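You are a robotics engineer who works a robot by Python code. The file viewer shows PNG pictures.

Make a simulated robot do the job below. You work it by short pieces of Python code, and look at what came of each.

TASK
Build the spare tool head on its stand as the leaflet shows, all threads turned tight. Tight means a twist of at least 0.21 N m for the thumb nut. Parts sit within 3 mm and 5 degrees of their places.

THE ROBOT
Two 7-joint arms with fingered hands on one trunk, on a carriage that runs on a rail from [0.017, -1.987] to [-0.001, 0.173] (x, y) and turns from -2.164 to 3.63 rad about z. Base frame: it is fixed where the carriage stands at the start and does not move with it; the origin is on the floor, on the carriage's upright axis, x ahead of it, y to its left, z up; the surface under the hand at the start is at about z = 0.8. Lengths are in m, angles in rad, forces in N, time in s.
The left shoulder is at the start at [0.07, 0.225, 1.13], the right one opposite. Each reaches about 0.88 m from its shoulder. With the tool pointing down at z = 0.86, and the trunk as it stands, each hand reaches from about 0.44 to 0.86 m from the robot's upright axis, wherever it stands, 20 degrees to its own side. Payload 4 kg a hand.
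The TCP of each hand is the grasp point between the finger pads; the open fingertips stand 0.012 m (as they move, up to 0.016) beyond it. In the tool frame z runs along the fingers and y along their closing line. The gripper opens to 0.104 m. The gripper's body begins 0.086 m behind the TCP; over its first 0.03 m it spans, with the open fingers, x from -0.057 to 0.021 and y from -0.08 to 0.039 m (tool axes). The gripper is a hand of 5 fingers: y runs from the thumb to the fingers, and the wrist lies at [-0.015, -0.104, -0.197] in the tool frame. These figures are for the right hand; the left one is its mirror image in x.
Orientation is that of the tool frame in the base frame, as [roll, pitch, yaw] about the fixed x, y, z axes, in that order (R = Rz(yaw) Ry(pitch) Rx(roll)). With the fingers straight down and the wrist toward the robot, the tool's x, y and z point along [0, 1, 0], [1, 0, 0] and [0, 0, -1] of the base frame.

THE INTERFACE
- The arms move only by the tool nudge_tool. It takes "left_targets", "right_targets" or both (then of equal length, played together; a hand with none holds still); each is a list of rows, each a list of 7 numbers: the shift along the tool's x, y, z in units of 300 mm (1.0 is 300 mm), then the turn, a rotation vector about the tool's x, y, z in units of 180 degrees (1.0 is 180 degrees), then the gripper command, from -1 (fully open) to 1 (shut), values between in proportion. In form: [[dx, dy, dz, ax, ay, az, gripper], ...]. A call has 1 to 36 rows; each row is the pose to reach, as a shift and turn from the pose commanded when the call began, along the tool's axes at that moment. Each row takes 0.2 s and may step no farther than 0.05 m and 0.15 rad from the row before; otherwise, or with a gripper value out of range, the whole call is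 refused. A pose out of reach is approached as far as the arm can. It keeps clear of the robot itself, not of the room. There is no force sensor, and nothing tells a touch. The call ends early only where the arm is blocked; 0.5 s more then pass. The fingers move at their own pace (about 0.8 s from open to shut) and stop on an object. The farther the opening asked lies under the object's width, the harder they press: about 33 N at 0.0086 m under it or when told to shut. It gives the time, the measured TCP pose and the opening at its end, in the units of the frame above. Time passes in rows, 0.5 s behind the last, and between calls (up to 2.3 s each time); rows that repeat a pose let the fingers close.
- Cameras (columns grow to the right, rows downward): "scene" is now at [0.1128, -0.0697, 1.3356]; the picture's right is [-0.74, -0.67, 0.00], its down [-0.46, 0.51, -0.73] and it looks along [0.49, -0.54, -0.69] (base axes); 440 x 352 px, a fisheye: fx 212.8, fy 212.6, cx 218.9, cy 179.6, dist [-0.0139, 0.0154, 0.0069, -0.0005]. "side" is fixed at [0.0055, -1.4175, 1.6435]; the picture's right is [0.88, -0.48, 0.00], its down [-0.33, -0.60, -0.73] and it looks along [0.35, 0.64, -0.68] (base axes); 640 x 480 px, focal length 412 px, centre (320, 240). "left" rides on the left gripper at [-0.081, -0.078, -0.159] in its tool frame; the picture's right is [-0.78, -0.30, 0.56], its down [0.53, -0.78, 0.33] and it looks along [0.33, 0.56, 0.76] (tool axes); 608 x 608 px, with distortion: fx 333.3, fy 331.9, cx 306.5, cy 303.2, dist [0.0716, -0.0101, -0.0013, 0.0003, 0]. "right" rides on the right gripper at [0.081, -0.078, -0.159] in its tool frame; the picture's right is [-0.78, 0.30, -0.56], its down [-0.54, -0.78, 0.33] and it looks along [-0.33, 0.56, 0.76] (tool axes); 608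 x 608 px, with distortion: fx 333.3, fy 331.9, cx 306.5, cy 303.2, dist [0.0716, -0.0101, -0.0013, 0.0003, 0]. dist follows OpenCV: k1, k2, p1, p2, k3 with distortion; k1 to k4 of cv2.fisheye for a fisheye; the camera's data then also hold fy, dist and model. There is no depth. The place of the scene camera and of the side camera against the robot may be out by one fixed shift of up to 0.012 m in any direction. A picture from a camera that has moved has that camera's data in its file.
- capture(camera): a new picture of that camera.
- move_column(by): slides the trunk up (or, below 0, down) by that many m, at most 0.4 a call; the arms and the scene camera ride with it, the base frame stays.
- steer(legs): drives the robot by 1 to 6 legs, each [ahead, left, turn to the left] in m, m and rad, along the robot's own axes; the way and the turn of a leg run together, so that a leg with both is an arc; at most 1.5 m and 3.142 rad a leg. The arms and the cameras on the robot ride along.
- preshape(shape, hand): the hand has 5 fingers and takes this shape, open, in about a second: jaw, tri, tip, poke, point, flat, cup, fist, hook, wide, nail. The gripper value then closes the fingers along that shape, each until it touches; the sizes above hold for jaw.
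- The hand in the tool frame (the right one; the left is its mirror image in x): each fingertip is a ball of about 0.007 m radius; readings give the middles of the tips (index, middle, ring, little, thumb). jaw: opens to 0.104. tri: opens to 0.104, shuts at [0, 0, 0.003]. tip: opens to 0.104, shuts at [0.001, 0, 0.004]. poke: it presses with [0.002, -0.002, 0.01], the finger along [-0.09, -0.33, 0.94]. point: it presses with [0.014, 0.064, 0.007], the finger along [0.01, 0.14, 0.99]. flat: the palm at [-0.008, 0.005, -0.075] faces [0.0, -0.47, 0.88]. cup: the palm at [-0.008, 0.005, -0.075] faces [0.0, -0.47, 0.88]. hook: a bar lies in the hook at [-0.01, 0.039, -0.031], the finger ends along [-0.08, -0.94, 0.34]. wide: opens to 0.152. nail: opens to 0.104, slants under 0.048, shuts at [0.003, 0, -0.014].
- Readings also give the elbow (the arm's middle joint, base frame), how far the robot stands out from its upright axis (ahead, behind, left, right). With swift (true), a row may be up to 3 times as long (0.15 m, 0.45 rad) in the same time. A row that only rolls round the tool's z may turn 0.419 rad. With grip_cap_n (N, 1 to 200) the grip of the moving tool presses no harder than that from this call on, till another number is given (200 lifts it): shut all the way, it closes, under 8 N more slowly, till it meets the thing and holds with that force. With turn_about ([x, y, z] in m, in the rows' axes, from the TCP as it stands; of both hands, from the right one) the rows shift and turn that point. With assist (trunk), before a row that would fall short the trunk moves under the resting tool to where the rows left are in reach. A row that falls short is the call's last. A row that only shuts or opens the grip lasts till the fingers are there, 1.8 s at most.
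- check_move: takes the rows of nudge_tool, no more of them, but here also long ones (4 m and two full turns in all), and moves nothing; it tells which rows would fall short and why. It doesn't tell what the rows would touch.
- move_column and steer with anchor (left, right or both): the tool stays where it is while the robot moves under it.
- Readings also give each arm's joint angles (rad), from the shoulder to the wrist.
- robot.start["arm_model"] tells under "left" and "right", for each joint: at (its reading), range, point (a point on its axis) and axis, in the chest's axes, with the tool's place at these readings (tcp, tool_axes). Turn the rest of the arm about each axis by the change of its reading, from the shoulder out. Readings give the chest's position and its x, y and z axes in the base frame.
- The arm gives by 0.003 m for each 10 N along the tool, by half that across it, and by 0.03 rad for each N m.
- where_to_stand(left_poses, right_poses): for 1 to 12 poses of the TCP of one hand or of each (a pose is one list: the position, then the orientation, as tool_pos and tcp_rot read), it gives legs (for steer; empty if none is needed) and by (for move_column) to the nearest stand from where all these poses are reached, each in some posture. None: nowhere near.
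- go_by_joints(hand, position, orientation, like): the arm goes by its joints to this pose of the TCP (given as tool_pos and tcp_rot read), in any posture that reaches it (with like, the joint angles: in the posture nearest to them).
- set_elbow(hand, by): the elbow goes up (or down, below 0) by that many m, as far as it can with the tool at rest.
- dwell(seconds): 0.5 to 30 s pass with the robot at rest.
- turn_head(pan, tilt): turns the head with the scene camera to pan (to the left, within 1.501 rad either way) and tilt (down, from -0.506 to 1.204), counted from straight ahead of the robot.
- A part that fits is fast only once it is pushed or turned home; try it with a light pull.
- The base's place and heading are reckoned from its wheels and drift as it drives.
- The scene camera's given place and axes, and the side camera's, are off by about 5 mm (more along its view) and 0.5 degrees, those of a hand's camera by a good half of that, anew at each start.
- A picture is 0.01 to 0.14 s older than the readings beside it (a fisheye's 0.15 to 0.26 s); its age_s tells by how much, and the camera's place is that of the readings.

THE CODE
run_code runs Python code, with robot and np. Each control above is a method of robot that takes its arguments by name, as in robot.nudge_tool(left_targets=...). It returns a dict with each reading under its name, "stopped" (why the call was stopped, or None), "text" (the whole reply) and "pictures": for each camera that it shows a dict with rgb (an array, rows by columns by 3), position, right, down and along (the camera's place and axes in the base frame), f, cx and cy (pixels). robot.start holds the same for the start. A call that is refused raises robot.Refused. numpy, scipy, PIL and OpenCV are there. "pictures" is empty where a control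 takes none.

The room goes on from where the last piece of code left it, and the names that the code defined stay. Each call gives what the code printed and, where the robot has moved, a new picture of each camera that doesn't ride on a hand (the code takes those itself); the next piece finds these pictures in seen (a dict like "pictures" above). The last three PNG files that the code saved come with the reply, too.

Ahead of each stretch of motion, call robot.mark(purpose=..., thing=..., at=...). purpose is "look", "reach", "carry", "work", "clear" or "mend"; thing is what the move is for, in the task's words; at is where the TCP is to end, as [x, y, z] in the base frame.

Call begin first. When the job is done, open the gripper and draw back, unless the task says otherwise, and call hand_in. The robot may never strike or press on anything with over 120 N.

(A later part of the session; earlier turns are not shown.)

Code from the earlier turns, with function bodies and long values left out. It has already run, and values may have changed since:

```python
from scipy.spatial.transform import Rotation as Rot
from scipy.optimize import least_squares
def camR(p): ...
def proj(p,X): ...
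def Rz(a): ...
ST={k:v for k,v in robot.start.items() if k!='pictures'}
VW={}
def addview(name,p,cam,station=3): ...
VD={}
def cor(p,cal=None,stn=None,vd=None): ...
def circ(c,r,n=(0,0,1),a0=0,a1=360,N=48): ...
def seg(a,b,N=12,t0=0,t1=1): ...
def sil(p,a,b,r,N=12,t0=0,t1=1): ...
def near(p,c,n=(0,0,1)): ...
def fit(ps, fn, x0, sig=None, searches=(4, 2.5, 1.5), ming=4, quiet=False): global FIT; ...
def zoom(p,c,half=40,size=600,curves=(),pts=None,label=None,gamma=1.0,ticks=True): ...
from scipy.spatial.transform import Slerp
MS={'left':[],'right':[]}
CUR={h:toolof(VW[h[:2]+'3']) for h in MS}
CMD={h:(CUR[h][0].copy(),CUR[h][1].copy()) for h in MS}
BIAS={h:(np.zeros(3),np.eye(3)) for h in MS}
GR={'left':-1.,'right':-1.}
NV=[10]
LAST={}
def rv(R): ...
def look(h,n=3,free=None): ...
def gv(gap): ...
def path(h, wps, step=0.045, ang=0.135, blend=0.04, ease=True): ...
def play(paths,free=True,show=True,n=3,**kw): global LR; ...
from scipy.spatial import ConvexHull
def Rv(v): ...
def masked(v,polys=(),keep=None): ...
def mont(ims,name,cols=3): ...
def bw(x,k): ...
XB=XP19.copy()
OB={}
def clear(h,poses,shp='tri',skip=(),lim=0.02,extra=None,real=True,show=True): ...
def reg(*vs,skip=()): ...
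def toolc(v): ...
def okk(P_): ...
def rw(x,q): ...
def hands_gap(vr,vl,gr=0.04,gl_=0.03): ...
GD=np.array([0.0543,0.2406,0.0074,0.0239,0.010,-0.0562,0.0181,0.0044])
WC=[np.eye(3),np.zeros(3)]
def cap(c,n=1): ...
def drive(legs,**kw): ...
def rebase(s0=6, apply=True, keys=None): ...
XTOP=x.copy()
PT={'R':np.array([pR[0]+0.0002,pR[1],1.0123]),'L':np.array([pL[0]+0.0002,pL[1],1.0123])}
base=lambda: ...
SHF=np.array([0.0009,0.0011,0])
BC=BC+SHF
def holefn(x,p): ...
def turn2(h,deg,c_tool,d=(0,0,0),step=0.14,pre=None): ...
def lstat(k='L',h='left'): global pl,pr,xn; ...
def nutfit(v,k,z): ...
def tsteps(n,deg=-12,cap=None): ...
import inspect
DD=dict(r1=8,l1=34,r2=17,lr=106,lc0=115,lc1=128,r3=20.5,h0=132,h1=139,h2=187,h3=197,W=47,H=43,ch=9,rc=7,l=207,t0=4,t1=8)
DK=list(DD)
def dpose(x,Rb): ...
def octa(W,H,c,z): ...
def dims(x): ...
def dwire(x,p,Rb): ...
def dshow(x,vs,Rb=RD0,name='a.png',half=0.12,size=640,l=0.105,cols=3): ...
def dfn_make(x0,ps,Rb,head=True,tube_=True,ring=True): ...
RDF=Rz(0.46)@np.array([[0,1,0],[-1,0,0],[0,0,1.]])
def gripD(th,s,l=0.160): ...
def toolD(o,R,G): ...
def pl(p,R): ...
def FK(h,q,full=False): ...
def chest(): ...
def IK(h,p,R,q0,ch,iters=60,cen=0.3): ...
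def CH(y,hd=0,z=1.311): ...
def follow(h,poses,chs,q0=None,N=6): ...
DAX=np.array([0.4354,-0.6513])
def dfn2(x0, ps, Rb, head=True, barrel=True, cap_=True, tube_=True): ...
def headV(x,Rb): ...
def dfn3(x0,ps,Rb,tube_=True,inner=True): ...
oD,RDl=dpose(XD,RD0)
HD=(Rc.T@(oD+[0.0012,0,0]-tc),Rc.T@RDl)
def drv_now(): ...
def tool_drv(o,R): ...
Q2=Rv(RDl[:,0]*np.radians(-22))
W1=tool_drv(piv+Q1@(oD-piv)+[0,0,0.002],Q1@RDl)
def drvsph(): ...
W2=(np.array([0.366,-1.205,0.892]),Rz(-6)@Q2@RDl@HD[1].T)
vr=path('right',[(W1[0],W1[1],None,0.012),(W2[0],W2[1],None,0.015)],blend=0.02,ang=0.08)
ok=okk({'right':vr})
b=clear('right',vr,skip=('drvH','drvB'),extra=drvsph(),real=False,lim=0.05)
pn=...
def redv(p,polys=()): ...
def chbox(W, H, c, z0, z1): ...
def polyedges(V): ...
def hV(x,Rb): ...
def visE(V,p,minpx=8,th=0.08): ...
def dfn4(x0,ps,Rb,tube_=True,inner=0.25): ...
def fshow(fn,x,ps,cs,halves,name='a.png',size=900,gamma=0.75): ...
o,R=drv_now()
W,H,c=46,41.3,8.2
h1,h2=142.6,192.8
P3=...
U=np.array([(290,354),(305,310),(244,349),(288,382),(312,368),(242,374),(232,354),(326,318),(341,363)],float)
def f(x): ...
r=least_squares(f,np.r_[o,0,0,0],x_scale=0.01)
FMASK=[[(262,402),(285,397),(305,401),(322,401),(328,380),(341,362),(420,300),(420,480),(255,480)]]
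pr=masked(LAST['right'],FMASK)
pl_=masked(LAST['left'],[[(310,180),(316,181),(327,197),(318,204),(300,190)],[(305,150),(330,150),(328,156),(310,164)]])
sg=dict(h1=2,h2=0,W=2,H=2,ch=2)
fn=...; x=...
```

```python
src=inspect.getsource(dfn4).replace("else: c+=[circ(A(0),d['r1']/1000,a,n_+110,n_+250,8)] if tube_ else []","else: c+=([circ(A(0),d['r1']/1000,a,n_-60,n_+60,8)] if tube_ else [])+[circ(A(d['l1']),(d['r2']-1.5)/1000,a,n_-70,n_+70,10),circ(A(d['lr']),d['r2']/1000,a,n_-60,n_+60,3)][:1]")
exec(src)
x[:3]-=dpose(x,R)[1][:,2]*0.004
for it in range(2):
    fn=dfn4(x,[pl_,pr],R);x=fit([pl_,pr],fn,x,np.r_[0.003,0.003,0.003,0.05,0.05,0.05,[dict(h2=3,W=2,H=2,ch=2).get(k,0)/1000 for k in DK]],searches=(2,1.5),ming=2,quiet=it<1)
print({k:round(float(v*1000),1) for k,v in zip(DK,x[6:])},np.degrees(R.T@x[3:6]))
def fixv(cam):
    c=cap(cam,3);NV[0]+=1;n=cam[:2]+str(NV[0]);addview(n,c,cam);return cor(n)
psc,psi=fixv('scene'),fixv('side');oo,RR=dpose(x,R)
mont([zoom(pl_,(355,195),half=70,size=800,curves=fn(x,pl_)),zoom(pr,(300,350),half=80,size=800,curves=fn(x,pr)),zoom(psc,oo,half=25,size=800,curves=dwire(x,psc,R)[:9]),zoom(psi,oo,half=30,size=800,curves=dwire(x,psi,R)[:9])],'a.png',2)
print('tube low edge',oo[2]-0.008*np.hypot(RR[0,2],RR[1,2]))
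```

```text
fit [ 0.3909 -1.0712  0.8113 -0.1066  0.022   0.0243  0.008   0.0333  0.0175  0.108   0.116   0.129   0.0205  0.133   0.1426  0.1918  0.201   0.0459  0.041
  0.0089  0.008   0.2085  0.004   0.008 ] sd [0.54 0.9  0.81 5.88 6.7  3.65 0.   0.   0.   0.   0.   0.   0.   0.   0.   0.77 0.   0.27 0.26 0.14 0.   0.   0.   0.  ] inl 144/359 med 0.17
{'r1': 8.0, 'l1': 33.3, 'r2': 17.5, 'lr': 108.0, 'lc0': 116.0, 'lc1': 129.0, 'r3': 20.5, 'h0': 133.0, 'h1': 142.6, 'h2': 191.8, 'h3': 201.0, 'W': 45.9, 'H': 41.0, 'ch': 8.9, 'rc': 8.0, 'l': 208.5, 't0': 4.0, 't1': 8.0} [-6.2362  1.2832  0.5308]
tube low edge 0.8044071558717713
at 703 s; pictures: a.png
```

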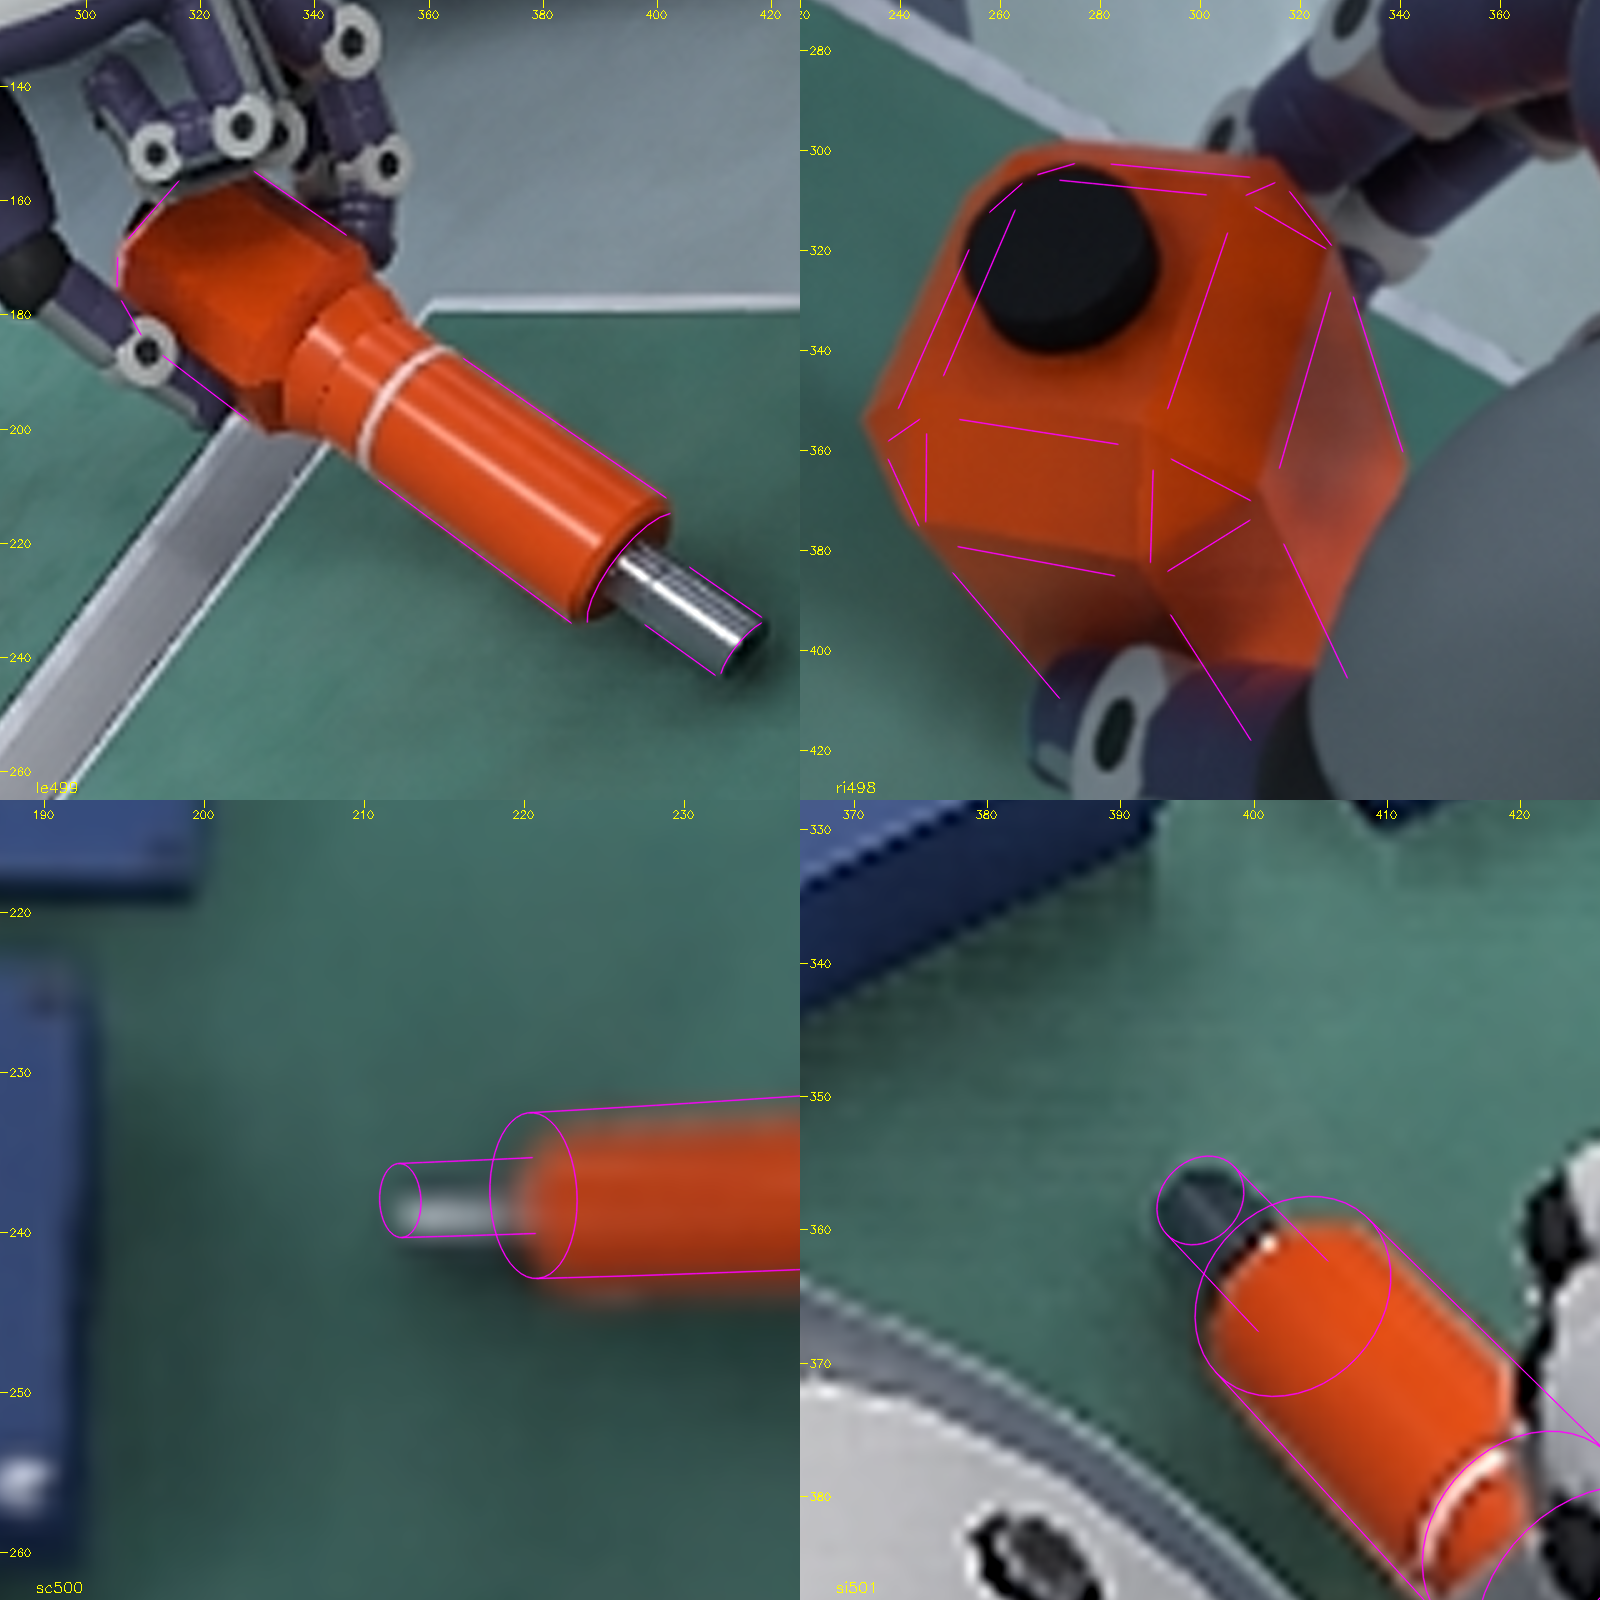

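```python
x=np.r_[0.3904,-1.0741,0.8128,-0.1059,0.0269,0.022,[DD[k]/1000 for k in DK]];I={k:6+i for i,k in enumerate(DK)}
x[I['W']],x[I['H']],x[I['ch']]=0.0455,0.0415,0.0089
x[:3]-=dpose(x,R)[1][:,2]*0.004;x[I['h2']]+=0.004;x[I['h1']]+=0.002
for it in range(3):
    fn=dfn4(x,[pl_,pr],R);x=fit([pl_,pr],fn,x,np.r_[0.003,0.003,0.003,0.05,0.05,0.05,[dict(h2=3,W=2,H=2,ch=2,l1=2).get(k,0)/1000 for k in DK]],searches=(2,1.5),ming=2,quiet=it<2)
print({k:round(float(v*1000),1) for k,v in zip(DK,x[6:])},np.degrees(R.T@x[3:6]));oo,RR=dpose(x,R)
mont([zoom(pl_,(355,195),half=70,size=900,curves=fn(x,pl_)),zoom(pr,(300,350),half=80,size=900,curves=fn(x,pr))],'a.png',2)
print('tube low edge',oo[2]-0.008*np.hypot(RR[0,2],RR[1,2]),'elev',np.degrees(np.arcsin(RR[2,2])))
tc,Rc=toolc(LAST['right']);print('tips in driver frame',((tc+np.array(ST['right_fingertips'])@Rc.T-oo)@RR*1000).round(1))
```

```text
fit [ 0.3907 -1.0716  0.8107 -0.1071  0.0256  0.0211  0.008   0.0351  0.0175  0.108   0.116   0.129   0.0205  0.133   0.1446  0.1953  0.201   0.0457  0.0417
  0.0089  0.008   0.2085  0.004   0.008 ] sd [0.37 0.6  0.52 3.41 3.26 2.37 0.   0.5  0.   0.   0.   0.   0.   0.   0.   0.68 0.   0.21 0.19 0.07 0.   0.   0.   0.  ] inl 269/360 med 0.13
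{'r1': 8.0, 'l1': 35.1, 'r2': 17.5, 'lr': 108.0, 'lc0': 116.0, 'lc1': 129.0, 'r3': 20.5, 'h0': 133.0, 'h1': 144.6, 'h2': 195.3, 'h3': 201.0, 'W': 45.7, 'H': 41.7, 'ch': 8.9, 'rc': 8.0, 'l': 208.5, 't0': 4.0, 't1': 8.0} [-6.3032  1.1982  0.2811]
tube low edge 0.8037866521215452 elev 29.986683154279643
tips in driver frame [[-27.7  -6.  163.6]
 [-28.4   3.5 152.1]
 [  2.6  69.  184.2]
 [  3.9  81.2 179.7]
 [ 26.7  -0.4 158.6]]
at 703 s; pictures: a.png
```

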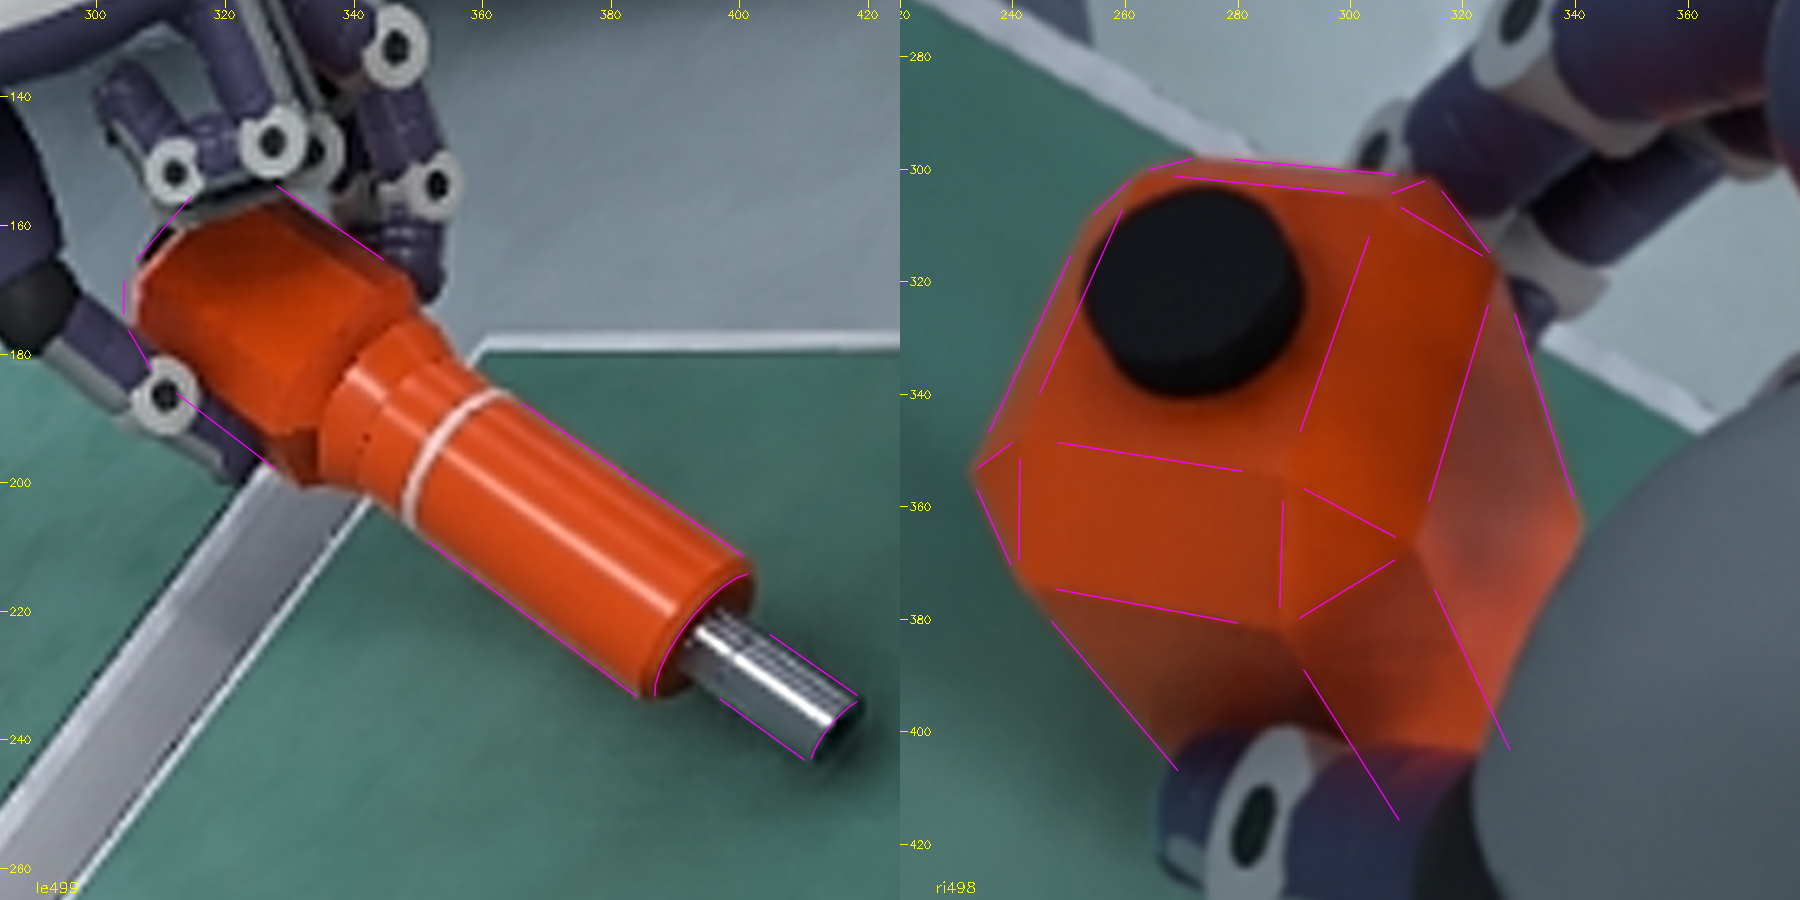

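```python
DD.update({k:float(v*1000) for k,v in zip(DK,x[6:])});DD.update(h2=194.3,l1=34.5)
oo=oo+RR[:,2]*0.001
HD=(Rc.T@(oo-tc),Rc.T@RR);sl=Slerp([0,1],Rot.from_matrix([RR,RDF]));print(np.degrees(Rot.from_matrix(RDF@RR.T).magnitude()))
low0=oo[2]-0.008*np.hypot(RR[0,2],RR[1,2]);T3=np.array([DAX[0]+0.003,DAX[1]-0.40,1.04]);WP=[]
for t,lift,f_ in [(0.1,0,0),(0.2,0,0),(0.3,0,0),(0.4,0.001,0),(0.5,0.004,0),(0.6,0.012,0.02),(0.7,0.03,0.1),(0.8,0.065,0.25),(0.9,0.12,0.5),(1,0.20,0.9)]:
    Rk=sl(t).as_matrix();ok_=np.r_[oo[:2]+(T3[:2]-oo[:2])*f_,low0+0.008*np.hypot(Rk[0,2],Rk[1,2])+lift];WP.append(tool_drv(ok_,Rk));print(t,round(np.degrees(np.arcsin(Rk[2,2]))),WP[-1][0].round(3))
WP.append(tool_drv(T3,RDF))
BIAS['right']=(CUR['right'][0]-CMD['right'][0],CUR['right'][1]@CMD['right'][1].T)
vr=path('right',[(p,R_,None,0.035) for p,R_ in WP],blend=0.01,ang=0.11);print(len(vr))
okk({'right':vr});clear('right',vr,skip=('drvH','drvB'),extra=drvsph(),real=False,lim=0.05);hands_gap(vr,[CUR['left']],gr=0.045,gl_=0.048)
print(follow('right',[CUR['right']]+WP[1::3],[chest()]*5,N=5)[-1])
```

```text
96.25942119986958
0.1 35 [ 0.355 -1.196  0.905]
0.2 41 [ 0.349 -1.184  0.917]
0.3 46 [ 0.346 -1.17   0.927]
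0.4 52 [ 0.345 -1.155  0.938]
0.5 58 [ 0.347 -1.14   0.95 ]
0.6 64 [ 0.353 -1.124  0.965]
0.7 71 [ 0.364 -1.107  0.988]
0.8 77 [ 0.381 -1.09   1.027]
0.9 84 [ 0.404 -1.071  1.084]
code368:6: RuntimeWarning: invalid value encountered in arcsin
  Rk=sl(t).as_matrix();ok_=np.r_[oo[:2]+(T3[:2]-oo[:2])*f_,low0+0.008*np.hypot(Rk[0,2],Rk[1,2])+lift];WP.append(tool_drv(ok_,Rk));print(t,round(np.degrees(np.arcsin(Rk[2,2]))),WP[-1][0].round(3))
Traceback (most recent call last):
  File "code368", line 6, in <module>
    Rk=sl(t).as_matrix();ok_=np.r_[oo[:2]+(T3[:2]-oo[:2])*f_,low0+0.008*np.hypot(Rk[0,2],Rk[1,2])+lift];WP.append(tool_drv(ok_,Rk));print(t,round(np.degrees(np.arcsin(Rk[2,2]))),WP[-1][0].round(3))
                                                                                                                                            ~~~~~^^^^^^^^^^^^^^^^^^^^^^^^^^^^^^^^
ValueError: cannot convert float NaN to integer
at 703 s; pictures: none, as the robot has not moved
```

```python
WP=WP[:10];WP.append(tool_drv(T3,RDF));print(len(WP),WP[-2][0],WP[-1][0])
BIAS['right']=(CUR['right'][0]-CMD['right'][0],CUR['right'][1]@CMD['right'][1].T)
vr=path('right',[(p,R_,None,0.035) for p,R_ in WP],blend=0.01,ang=0.11);print(len(vr))
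ok=okk({'right':vr});b=clear('right',vr,skip=('drvH','drvB'),extra=drvsph(),real=False,lim=0.05);hands_gap(vr,[CUR['left']],gr=0.045,gl_=0.048)
print(follow('right',[CUR['right']]+WP[1::3],[chest()]*5,N=5)[-1])
```

```text
11 [ 0.4367 -1.0503  1.1634] [ 0.4415 -1.0482  1.1991]
19
every row is in reach
right clear: {'table': (np.float64(6.3), 'held', 0)}
hands gap 136 mm at row 14
(array([ 1.36,  0.26, -1.21,  1.3 ,  2.27, -1.55, -0.18]), 0.0, 0.46, array([ 0.41, -1.4 ,  1.25]))
at 703 s; pictures: scene, side
```

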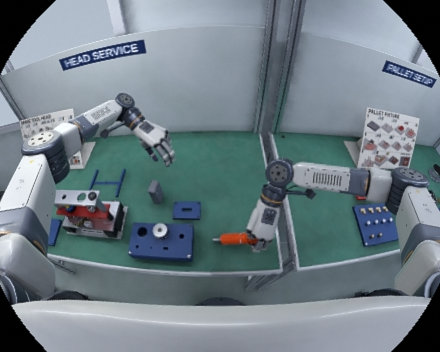

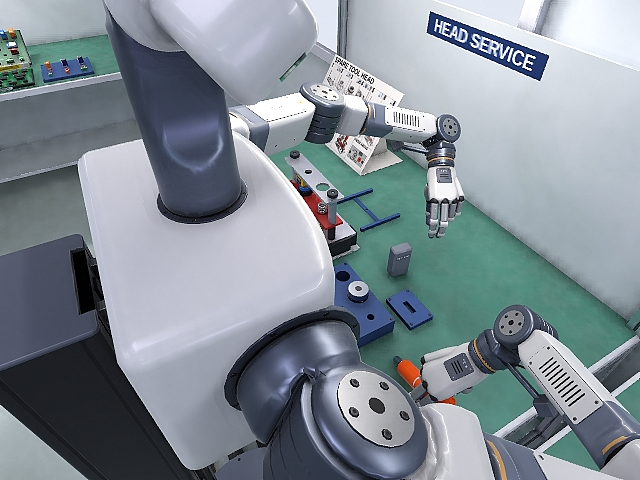

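```python
robot.mark(purpose="carry",thing="driver",at=[0.438,-0.650,1.066])
play({'right':vr},free=True);print(ST['right_fingertips'],ST['right_joint angles']);look('left');pn=reg()
o,R=drv_now();x=np.r_[o,0,0,0];print(o)
psc=fixv('scene')
mont([zoom(pn[0],o+[0,0,0.06],half=120,size=900,curves=dwire(x,pn[0],R)[:9]),zoom(pn[1],(300,350),half=90,size=900,curves=dfn4(x,[pn[1]],R)(x,pn[1])),zoom(psc,o+[0,0,0.1],half=50,size=900),VW[LAST['right']]['rgb']],'a.png',2)
```

```text
right ri502 t 707.1 p [ 0.4424 -1.0495  1.1981] rot [49.2   1.23 89.99] meas-cmd [-1.1 -1.3 -1.9] [ 0.1  -0.35  0.14] gap 0.0311 chest z 1.3111
[[0.009, 0.0241, 0.0041], [-0.0061, 0.0241, 0.0044], [-0.0252, -0.0055, -0.0655], [-0.0366, -0.0066, -0.0718], [0.0012, -0.0294, 0.0027]] [1.532, 0.29, -1.487, 1.288, 2.506, -1.442, -0.309]
le503 6 lm, med 0.30 [ 0.5 -0.7 -0.2  1.   0.8 -0.4]
ri502 4 lm, med 0.38 [ 0.2 -0.7  0.2  1.7  0.1 -0.9]
[ 0.4387 -1.0518  1.0394]
at 707 s; pictures: scene, side, a.png
```

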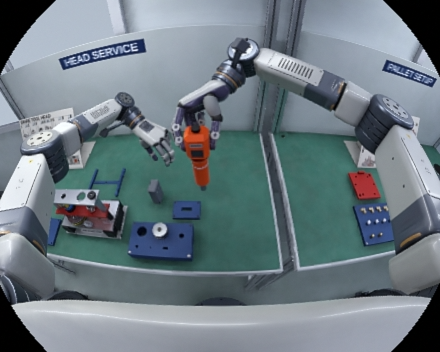

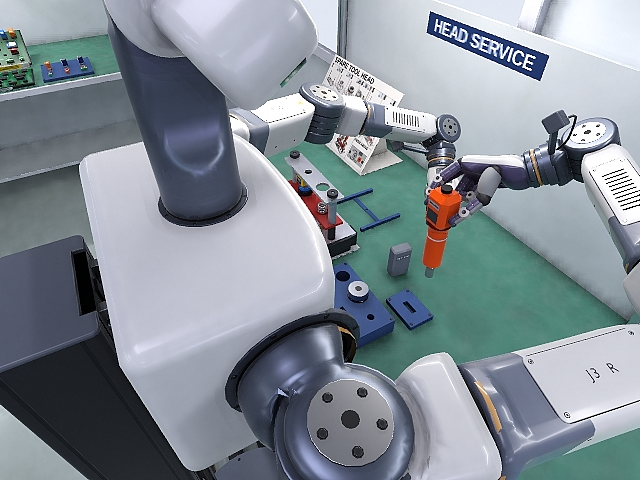

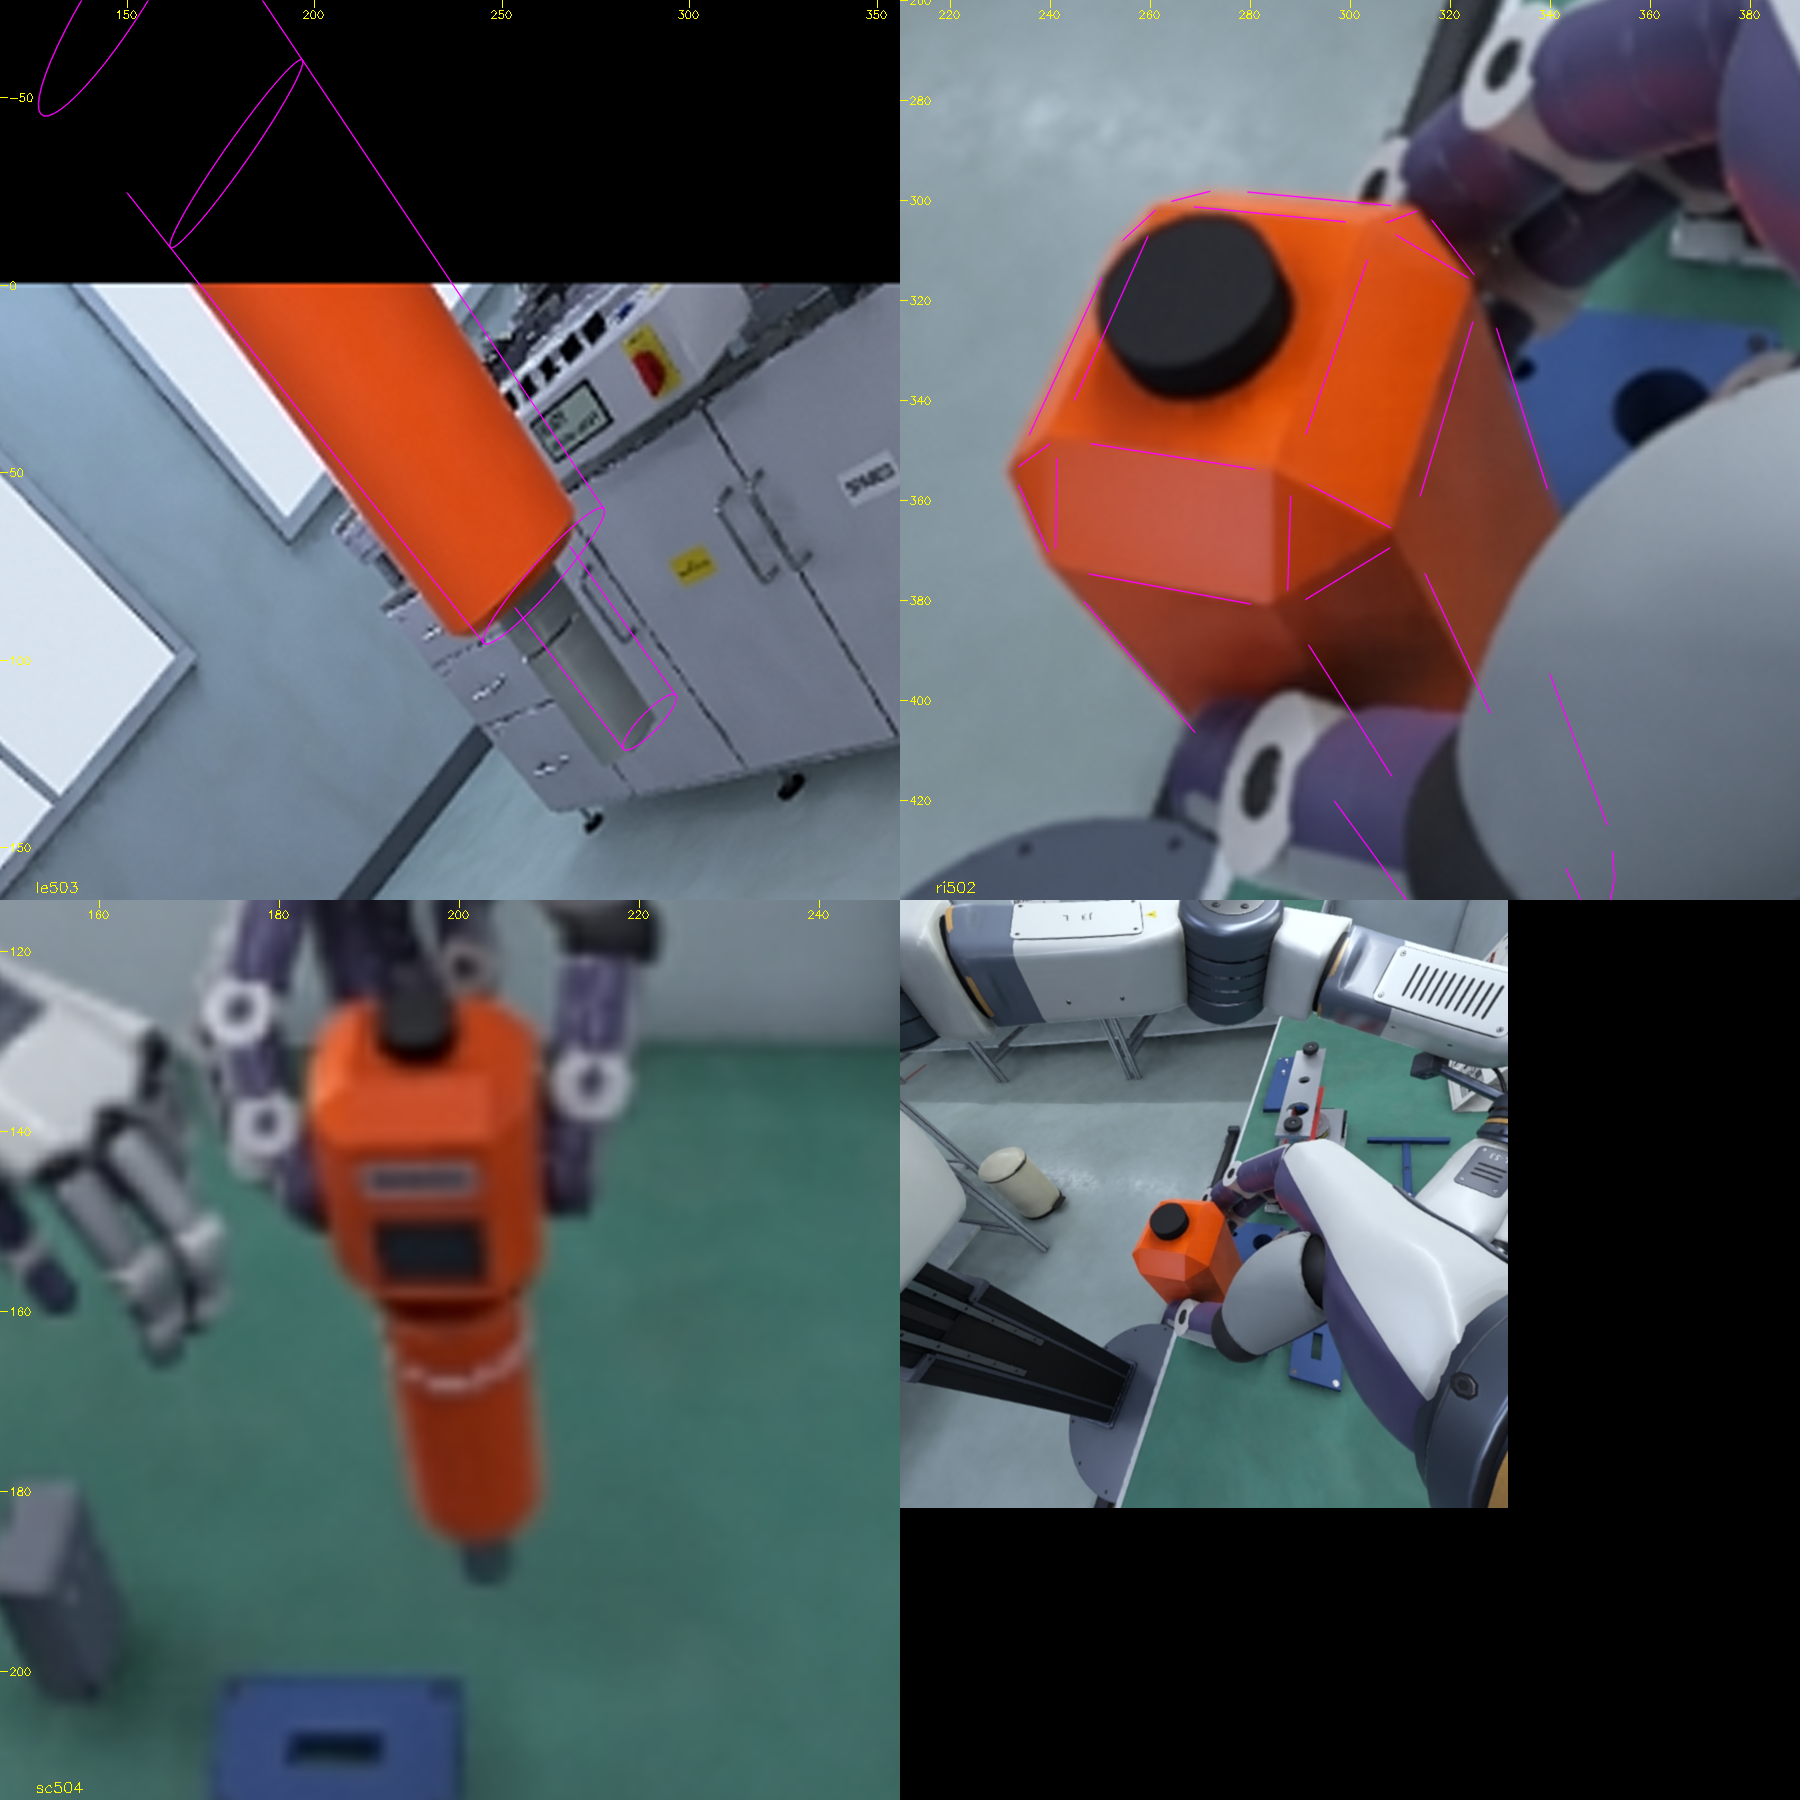

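```python
OB.pop('drvH');OB.pop('drvB')
sw=[(CUR['right'][0]+[0,d,0],CUR['right'][1],gv(0.042)) for d in np.linspace(0,0.41,42)];b=clear('right',sw,extra=drvsph(),lim=0.06)
sw=[(CUR['left'][0]+[0,d,0],CUR['left'][1],GR['left']) for d in np.linspace(0,0.41,21)];clear('left',sw,lim=0.08)
if min(v[0] for v in b.values())>0.015:
    drive([[-0.0035,0.40,0.0]]);print(ST['right_fingertips'])
    d=rebase(apply=False)
    mont([VW[LAST['left']]['rgb'],VW[LAST['right']]['rgb']],'a.png',2)
```

```text
right clear: {'nutRon': (np.float64(24.6), 'held', 34), 'postR': (np.float64(26.3), 'held', 35), 'top': (np.float64(39.8), 'held', 34), 'silR': (np.float64(47.8), 'held', 35)}
left clear: {'box': (np.float64(73.4), 'thumb', 2)}
 [0.006, -0.6971, -0.002] [0.0059, -0.6973, 1.3118]
left le505 t 710.1 p [ 0.585  -0.4987  0.9863] rot [   0.02  -15.08 -119.91] meas-cmd [ 2.6  3.6 -0. ] [ 0.18  0.06 -0.07] gap 0.0492 chest z 1.3118
right ri506 t 710.1 p [ 0.438  -0.6439  1.1982] rot [49.2   1.19 90.45] meas-cmd [-1.1 -1.3 -1.9] [ 0.1  -0.35  0.14] gap 0.0309 chest z 1.3118
[[0.0099, 0.0246, 0.0042], [-0.0102, 0.0236, 0.0047], [-0.0252, -0.0055, -0.0655], [-0.0366, -0.0066, -0.0718], [-0.0013, -0.0293, 0.0022]]
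le505 ['rackBR', 'holdFL', 'holdFR']
ri506 []
shift mm [0.0325 0.3411] deg 0.26963282836328684 med before 0.22 after 0.10
at 710 s; pictures: scene, side, a.png
```

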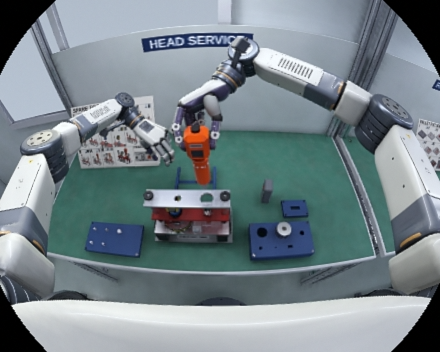

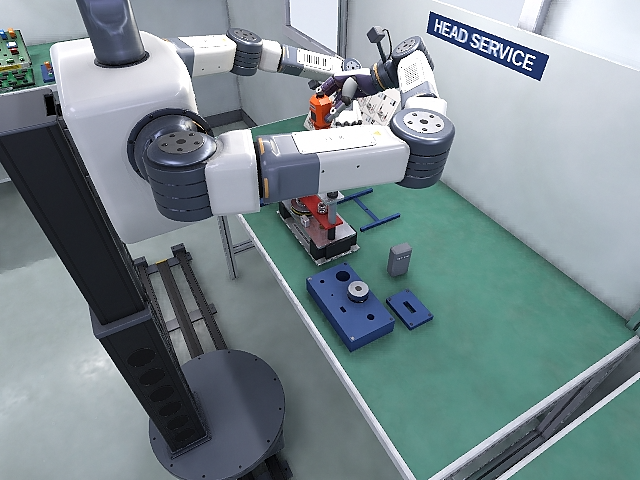

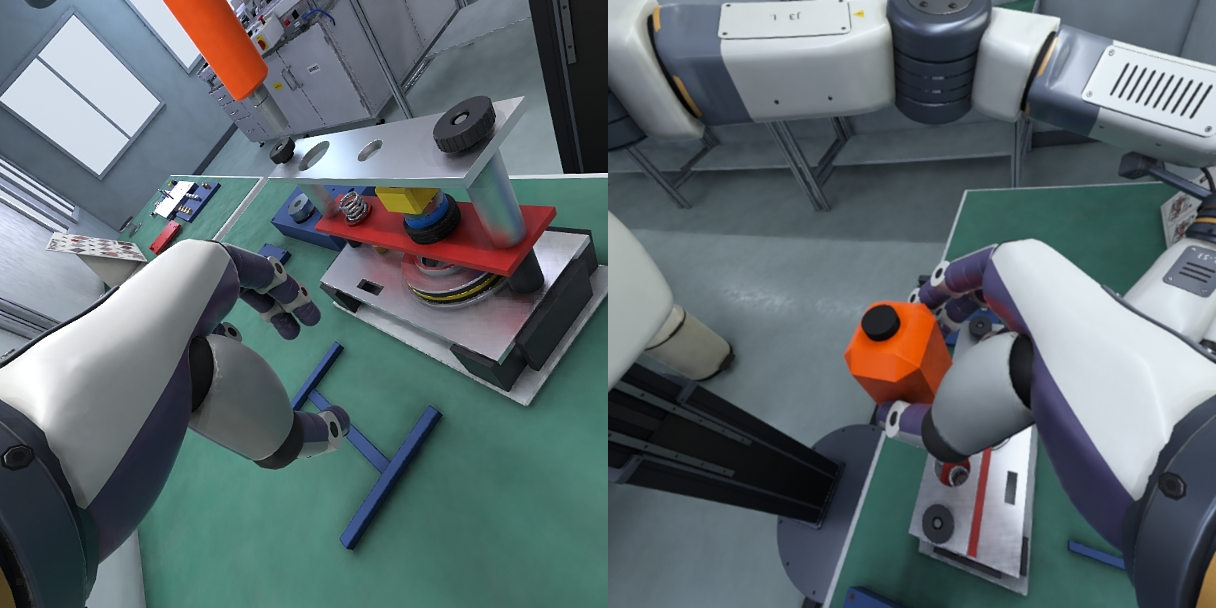

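```python
HMR=[(608,608),(608,365),(520,305),(430,238),(385,238),(300,270),(300,330),(335,365),(310,400),(265,400),(260,455),(350,475),(425,440),(470,520),(510,608)]
HML=[(607-a,b) for a,b in HMR]
SLOT=bw(XB,[0.0418,-0.0361,0])+SHF
def asmcurves(p,hole=True):
    X=np.r_[XTOP[:3],0,0,XTOP[5]];W,L,T,ym,rm,yb,rb,rh=GD;v=p['position']-X[:3];Q=Rz(0.45)
    o=[seg(rw(X,[s*W/2,-L/2,0]),rw(X,[s*W/2,L/2,0]),30,0.03,0.97) for s in(1,-1)]+[seg(rw(X,[-W/2,s*L/2,0]),rw(X,[W/2,s*L/2,0]),10,0.1,0.9) for s in(1,-1)]
    o+=[circ(rw(X,[0,ym,0]),rm,N=18)]+([circ(rw(X,[0,yb,0]),rb,N=26)] if hole else [])
    B=lambda a,b,z=0:BC+Q@np.array([a,b,z]);s=1 if v[0]>0 else -1
    o+=[seg(B(s*0.06,-0.1222),B(s*0.06,0.1222),30,0.02,0.98)];s2=1 if v[1]>0 else -1
    if abs(v[1])>0.1: o+=[seg(B(-0.06,s2*0.1222),B(0.06,s2*0.1222),16,0.03,0.97)]
    if v[0]>0.03:
        S=[SLOT+Q@[a*0.00635,b*0.0185,0] for a,b in((1,1),(1,-1),(-1,-1),(-1,1))];o+=[seg(S[i],S[(i+1)%4],6,0.15,0.85) for i in range(4)]
    o+=[circ(np.r_[PT[k][:2],1.014],0.0135,a0=near(p,PT[k][:2].tolist()+[1.014])+100,a1=near(p,PT[k][:2].tolist()+[1.014])+260,N=8) for k in()]
    return o
def hm(v,extra=()): return masked(v,[HMR if v[:2]=='ri' else HML]+list(extra))
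def rigid(ps,searches=(8,5,3,1.5),apply=True):
    C={p['name']:asmcurves(p) for p in ps};c=np.array([*ST['robot x, y, heading'][:2],0])
    fn=lambda x,p:[(X-c-[x[0],x[1],x[3]])@Rv([0,0,x[2]])+c for X in C[p['name']]]
    d=fit(ps,fn,np.zeros(4),[0.003,0.003,0.01,0.001],searches=searches)
    if apply:
        Q=Rv([0,0,d[2]]);t=c+[d[0],d[1],0]-Q@c;WC[0],WC[1]=Q@WC[0],Q@WC[1]+t
        for h in MS: CMD[h]=(Q@CMD[h][0]+t,Q@CMD[h][1]);look(h)
    return d,fn
def regA(v,extra=(),hole=True,searches=(3,2,1.5),sig=(0.001,0.002),quiet=False,curves=None):
    VD.pop(v,None);p=hm(v,extra);C=asmcurves(p,hole) if curves is None else curves;Rc=camR(p).T;c=p['position']
    fn=lambda d,q:[((X-c)@Rc-d[:3])@Rv(d[3:])@Rc.T+c for X in C]
    d=fit([p],fn,np.zeros(6),[sig[0]]*3+[sig[1]]*3,searches=searches,quiet=True);VD[v]=d
    if not quiet: print(v,'VD',(d*1000).round(1),'inl %d/%d med %.2f'%(FIT['inl'],FIT['tot'],FIT['med']))
    return hm(v,extra)
for v in (LAST['left'],LAST['right']): VD.pop(v,None)
ps=[hm(LAST['left']),hm(LAST['right'])];d,fn=rigid(ps,apply=False)
mont([zoom(ps[0],(420,220),170,950,fn(d,ps[0])),zoom(ps[1],(370,500),110,950,fn(d,ps[1]))],'a.png',2)
```

```text
fit [0.0008 0.0012 0.0015 0.    ] sd [0.13 0.52 1.1  0.12] inl 221/388 med 0.18
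at 710 s; pictures: a.png
```

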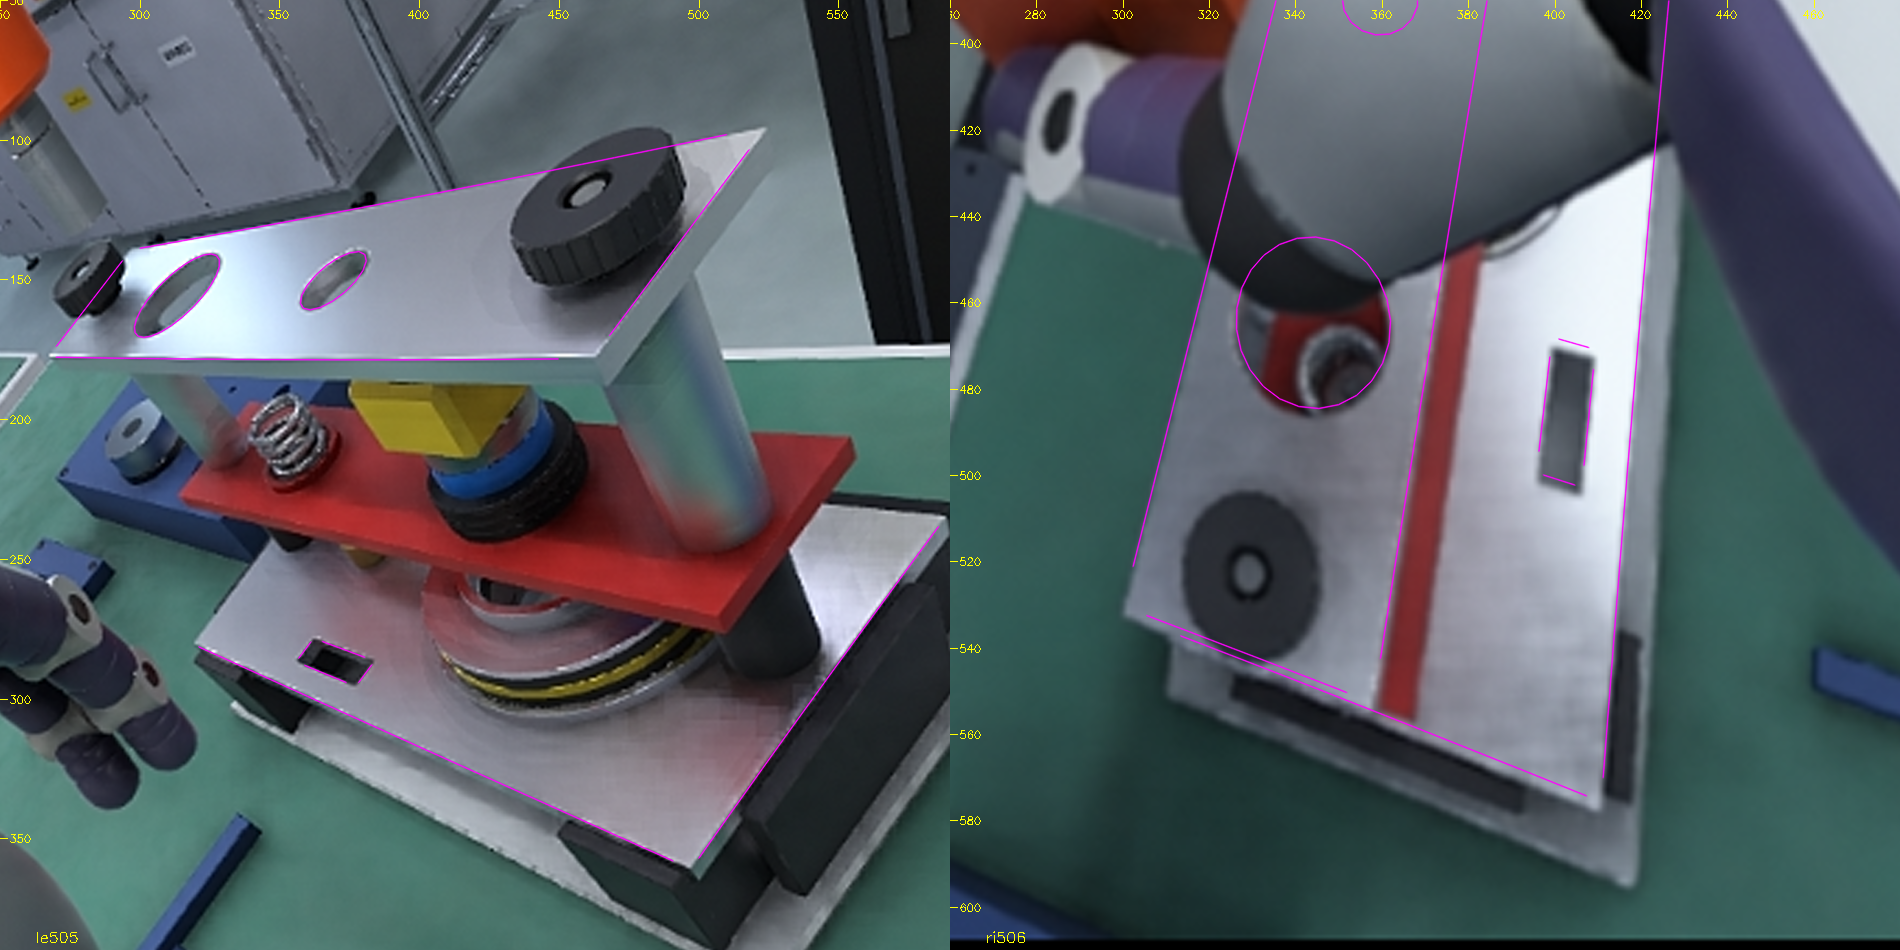

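```python
d,fn=rigid(ps,apply=True)
pl_=regA(LAST['left']);pr=regA(LAST['right'],searches=(4,3,1.5),sig=(0.0015,0.003))
def drvfit(pl_,pr,show=True,extra_ps=(),x0=None,left_c=None,left_half=110,searches=(6,3,1.5),tube_=True):
    o,R=drv_now();pr2=masked(pr['name'],FMASK);pr2['nobarrel']=True
    x=np.r_[o,0,0,0] if x0 is None else x0;ps=[pl_,pr2]+list(extra_ps)
    for s in (searches,(2,1.5)):
        fn=dfn4(x,ps,R,tube_=tube_);x=fit(ps,fn,x,[0.004,0.004,0.004,0.04,0.04,0.04],searches=s,ming=2,quiet=True)
    oo,RR=dpose(x,R);e=rv(RR@RDF.T)
    print('tip',oo.round(4),'off axis',((oo[:2]-DAX)*1000).round(1),'rot err deg',np.round(e,2),'inl %d/%d med %.2f'%(FIT['inl'],FIT['tot'],FIT['med']),'sd',(FIT['sd']*1000).round(1))
    if show: mont([zoom(pl_,oo+RR[:,2]*0.02 if left_c is None else left_c,half=left_half,size=900,curves=fn(x,pl_)+[(c,1) for c in asmcurves(pl_)]),zoom(pr,(310,410),half=130,size=900,curves=fn(x,pr2)+[(c,1) for c in asmcurves(pr)],gamma=0.8)],'a.png',2)
    return oo,RR
oo,RR=drvfit(pl_,pr)
```

```text
fit [0.0008 0.0012 0.0015 0.    ] sd [0.13 0.52 1.1  0.12] inl 221/388 med 0.18
le507 VD [-0.2  0.1 -0.2 -0.3  0.5 -1.5] inl 180/194 med 0.13
ri508 VD [-0.6 -0.7  0.1  2.9  1.  -2. ] inl 90/194 med 0.13
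tip [ 0.438  -0.6433  1.0367] off axis [2.6 8. ] rot err deg [-0.17 -1.08 -0.13] inl 144/380 med 0.31 sd [0.4 0.6 0.3 3.5 1.9 4.1]
at 710 s; pictures: a.png
```

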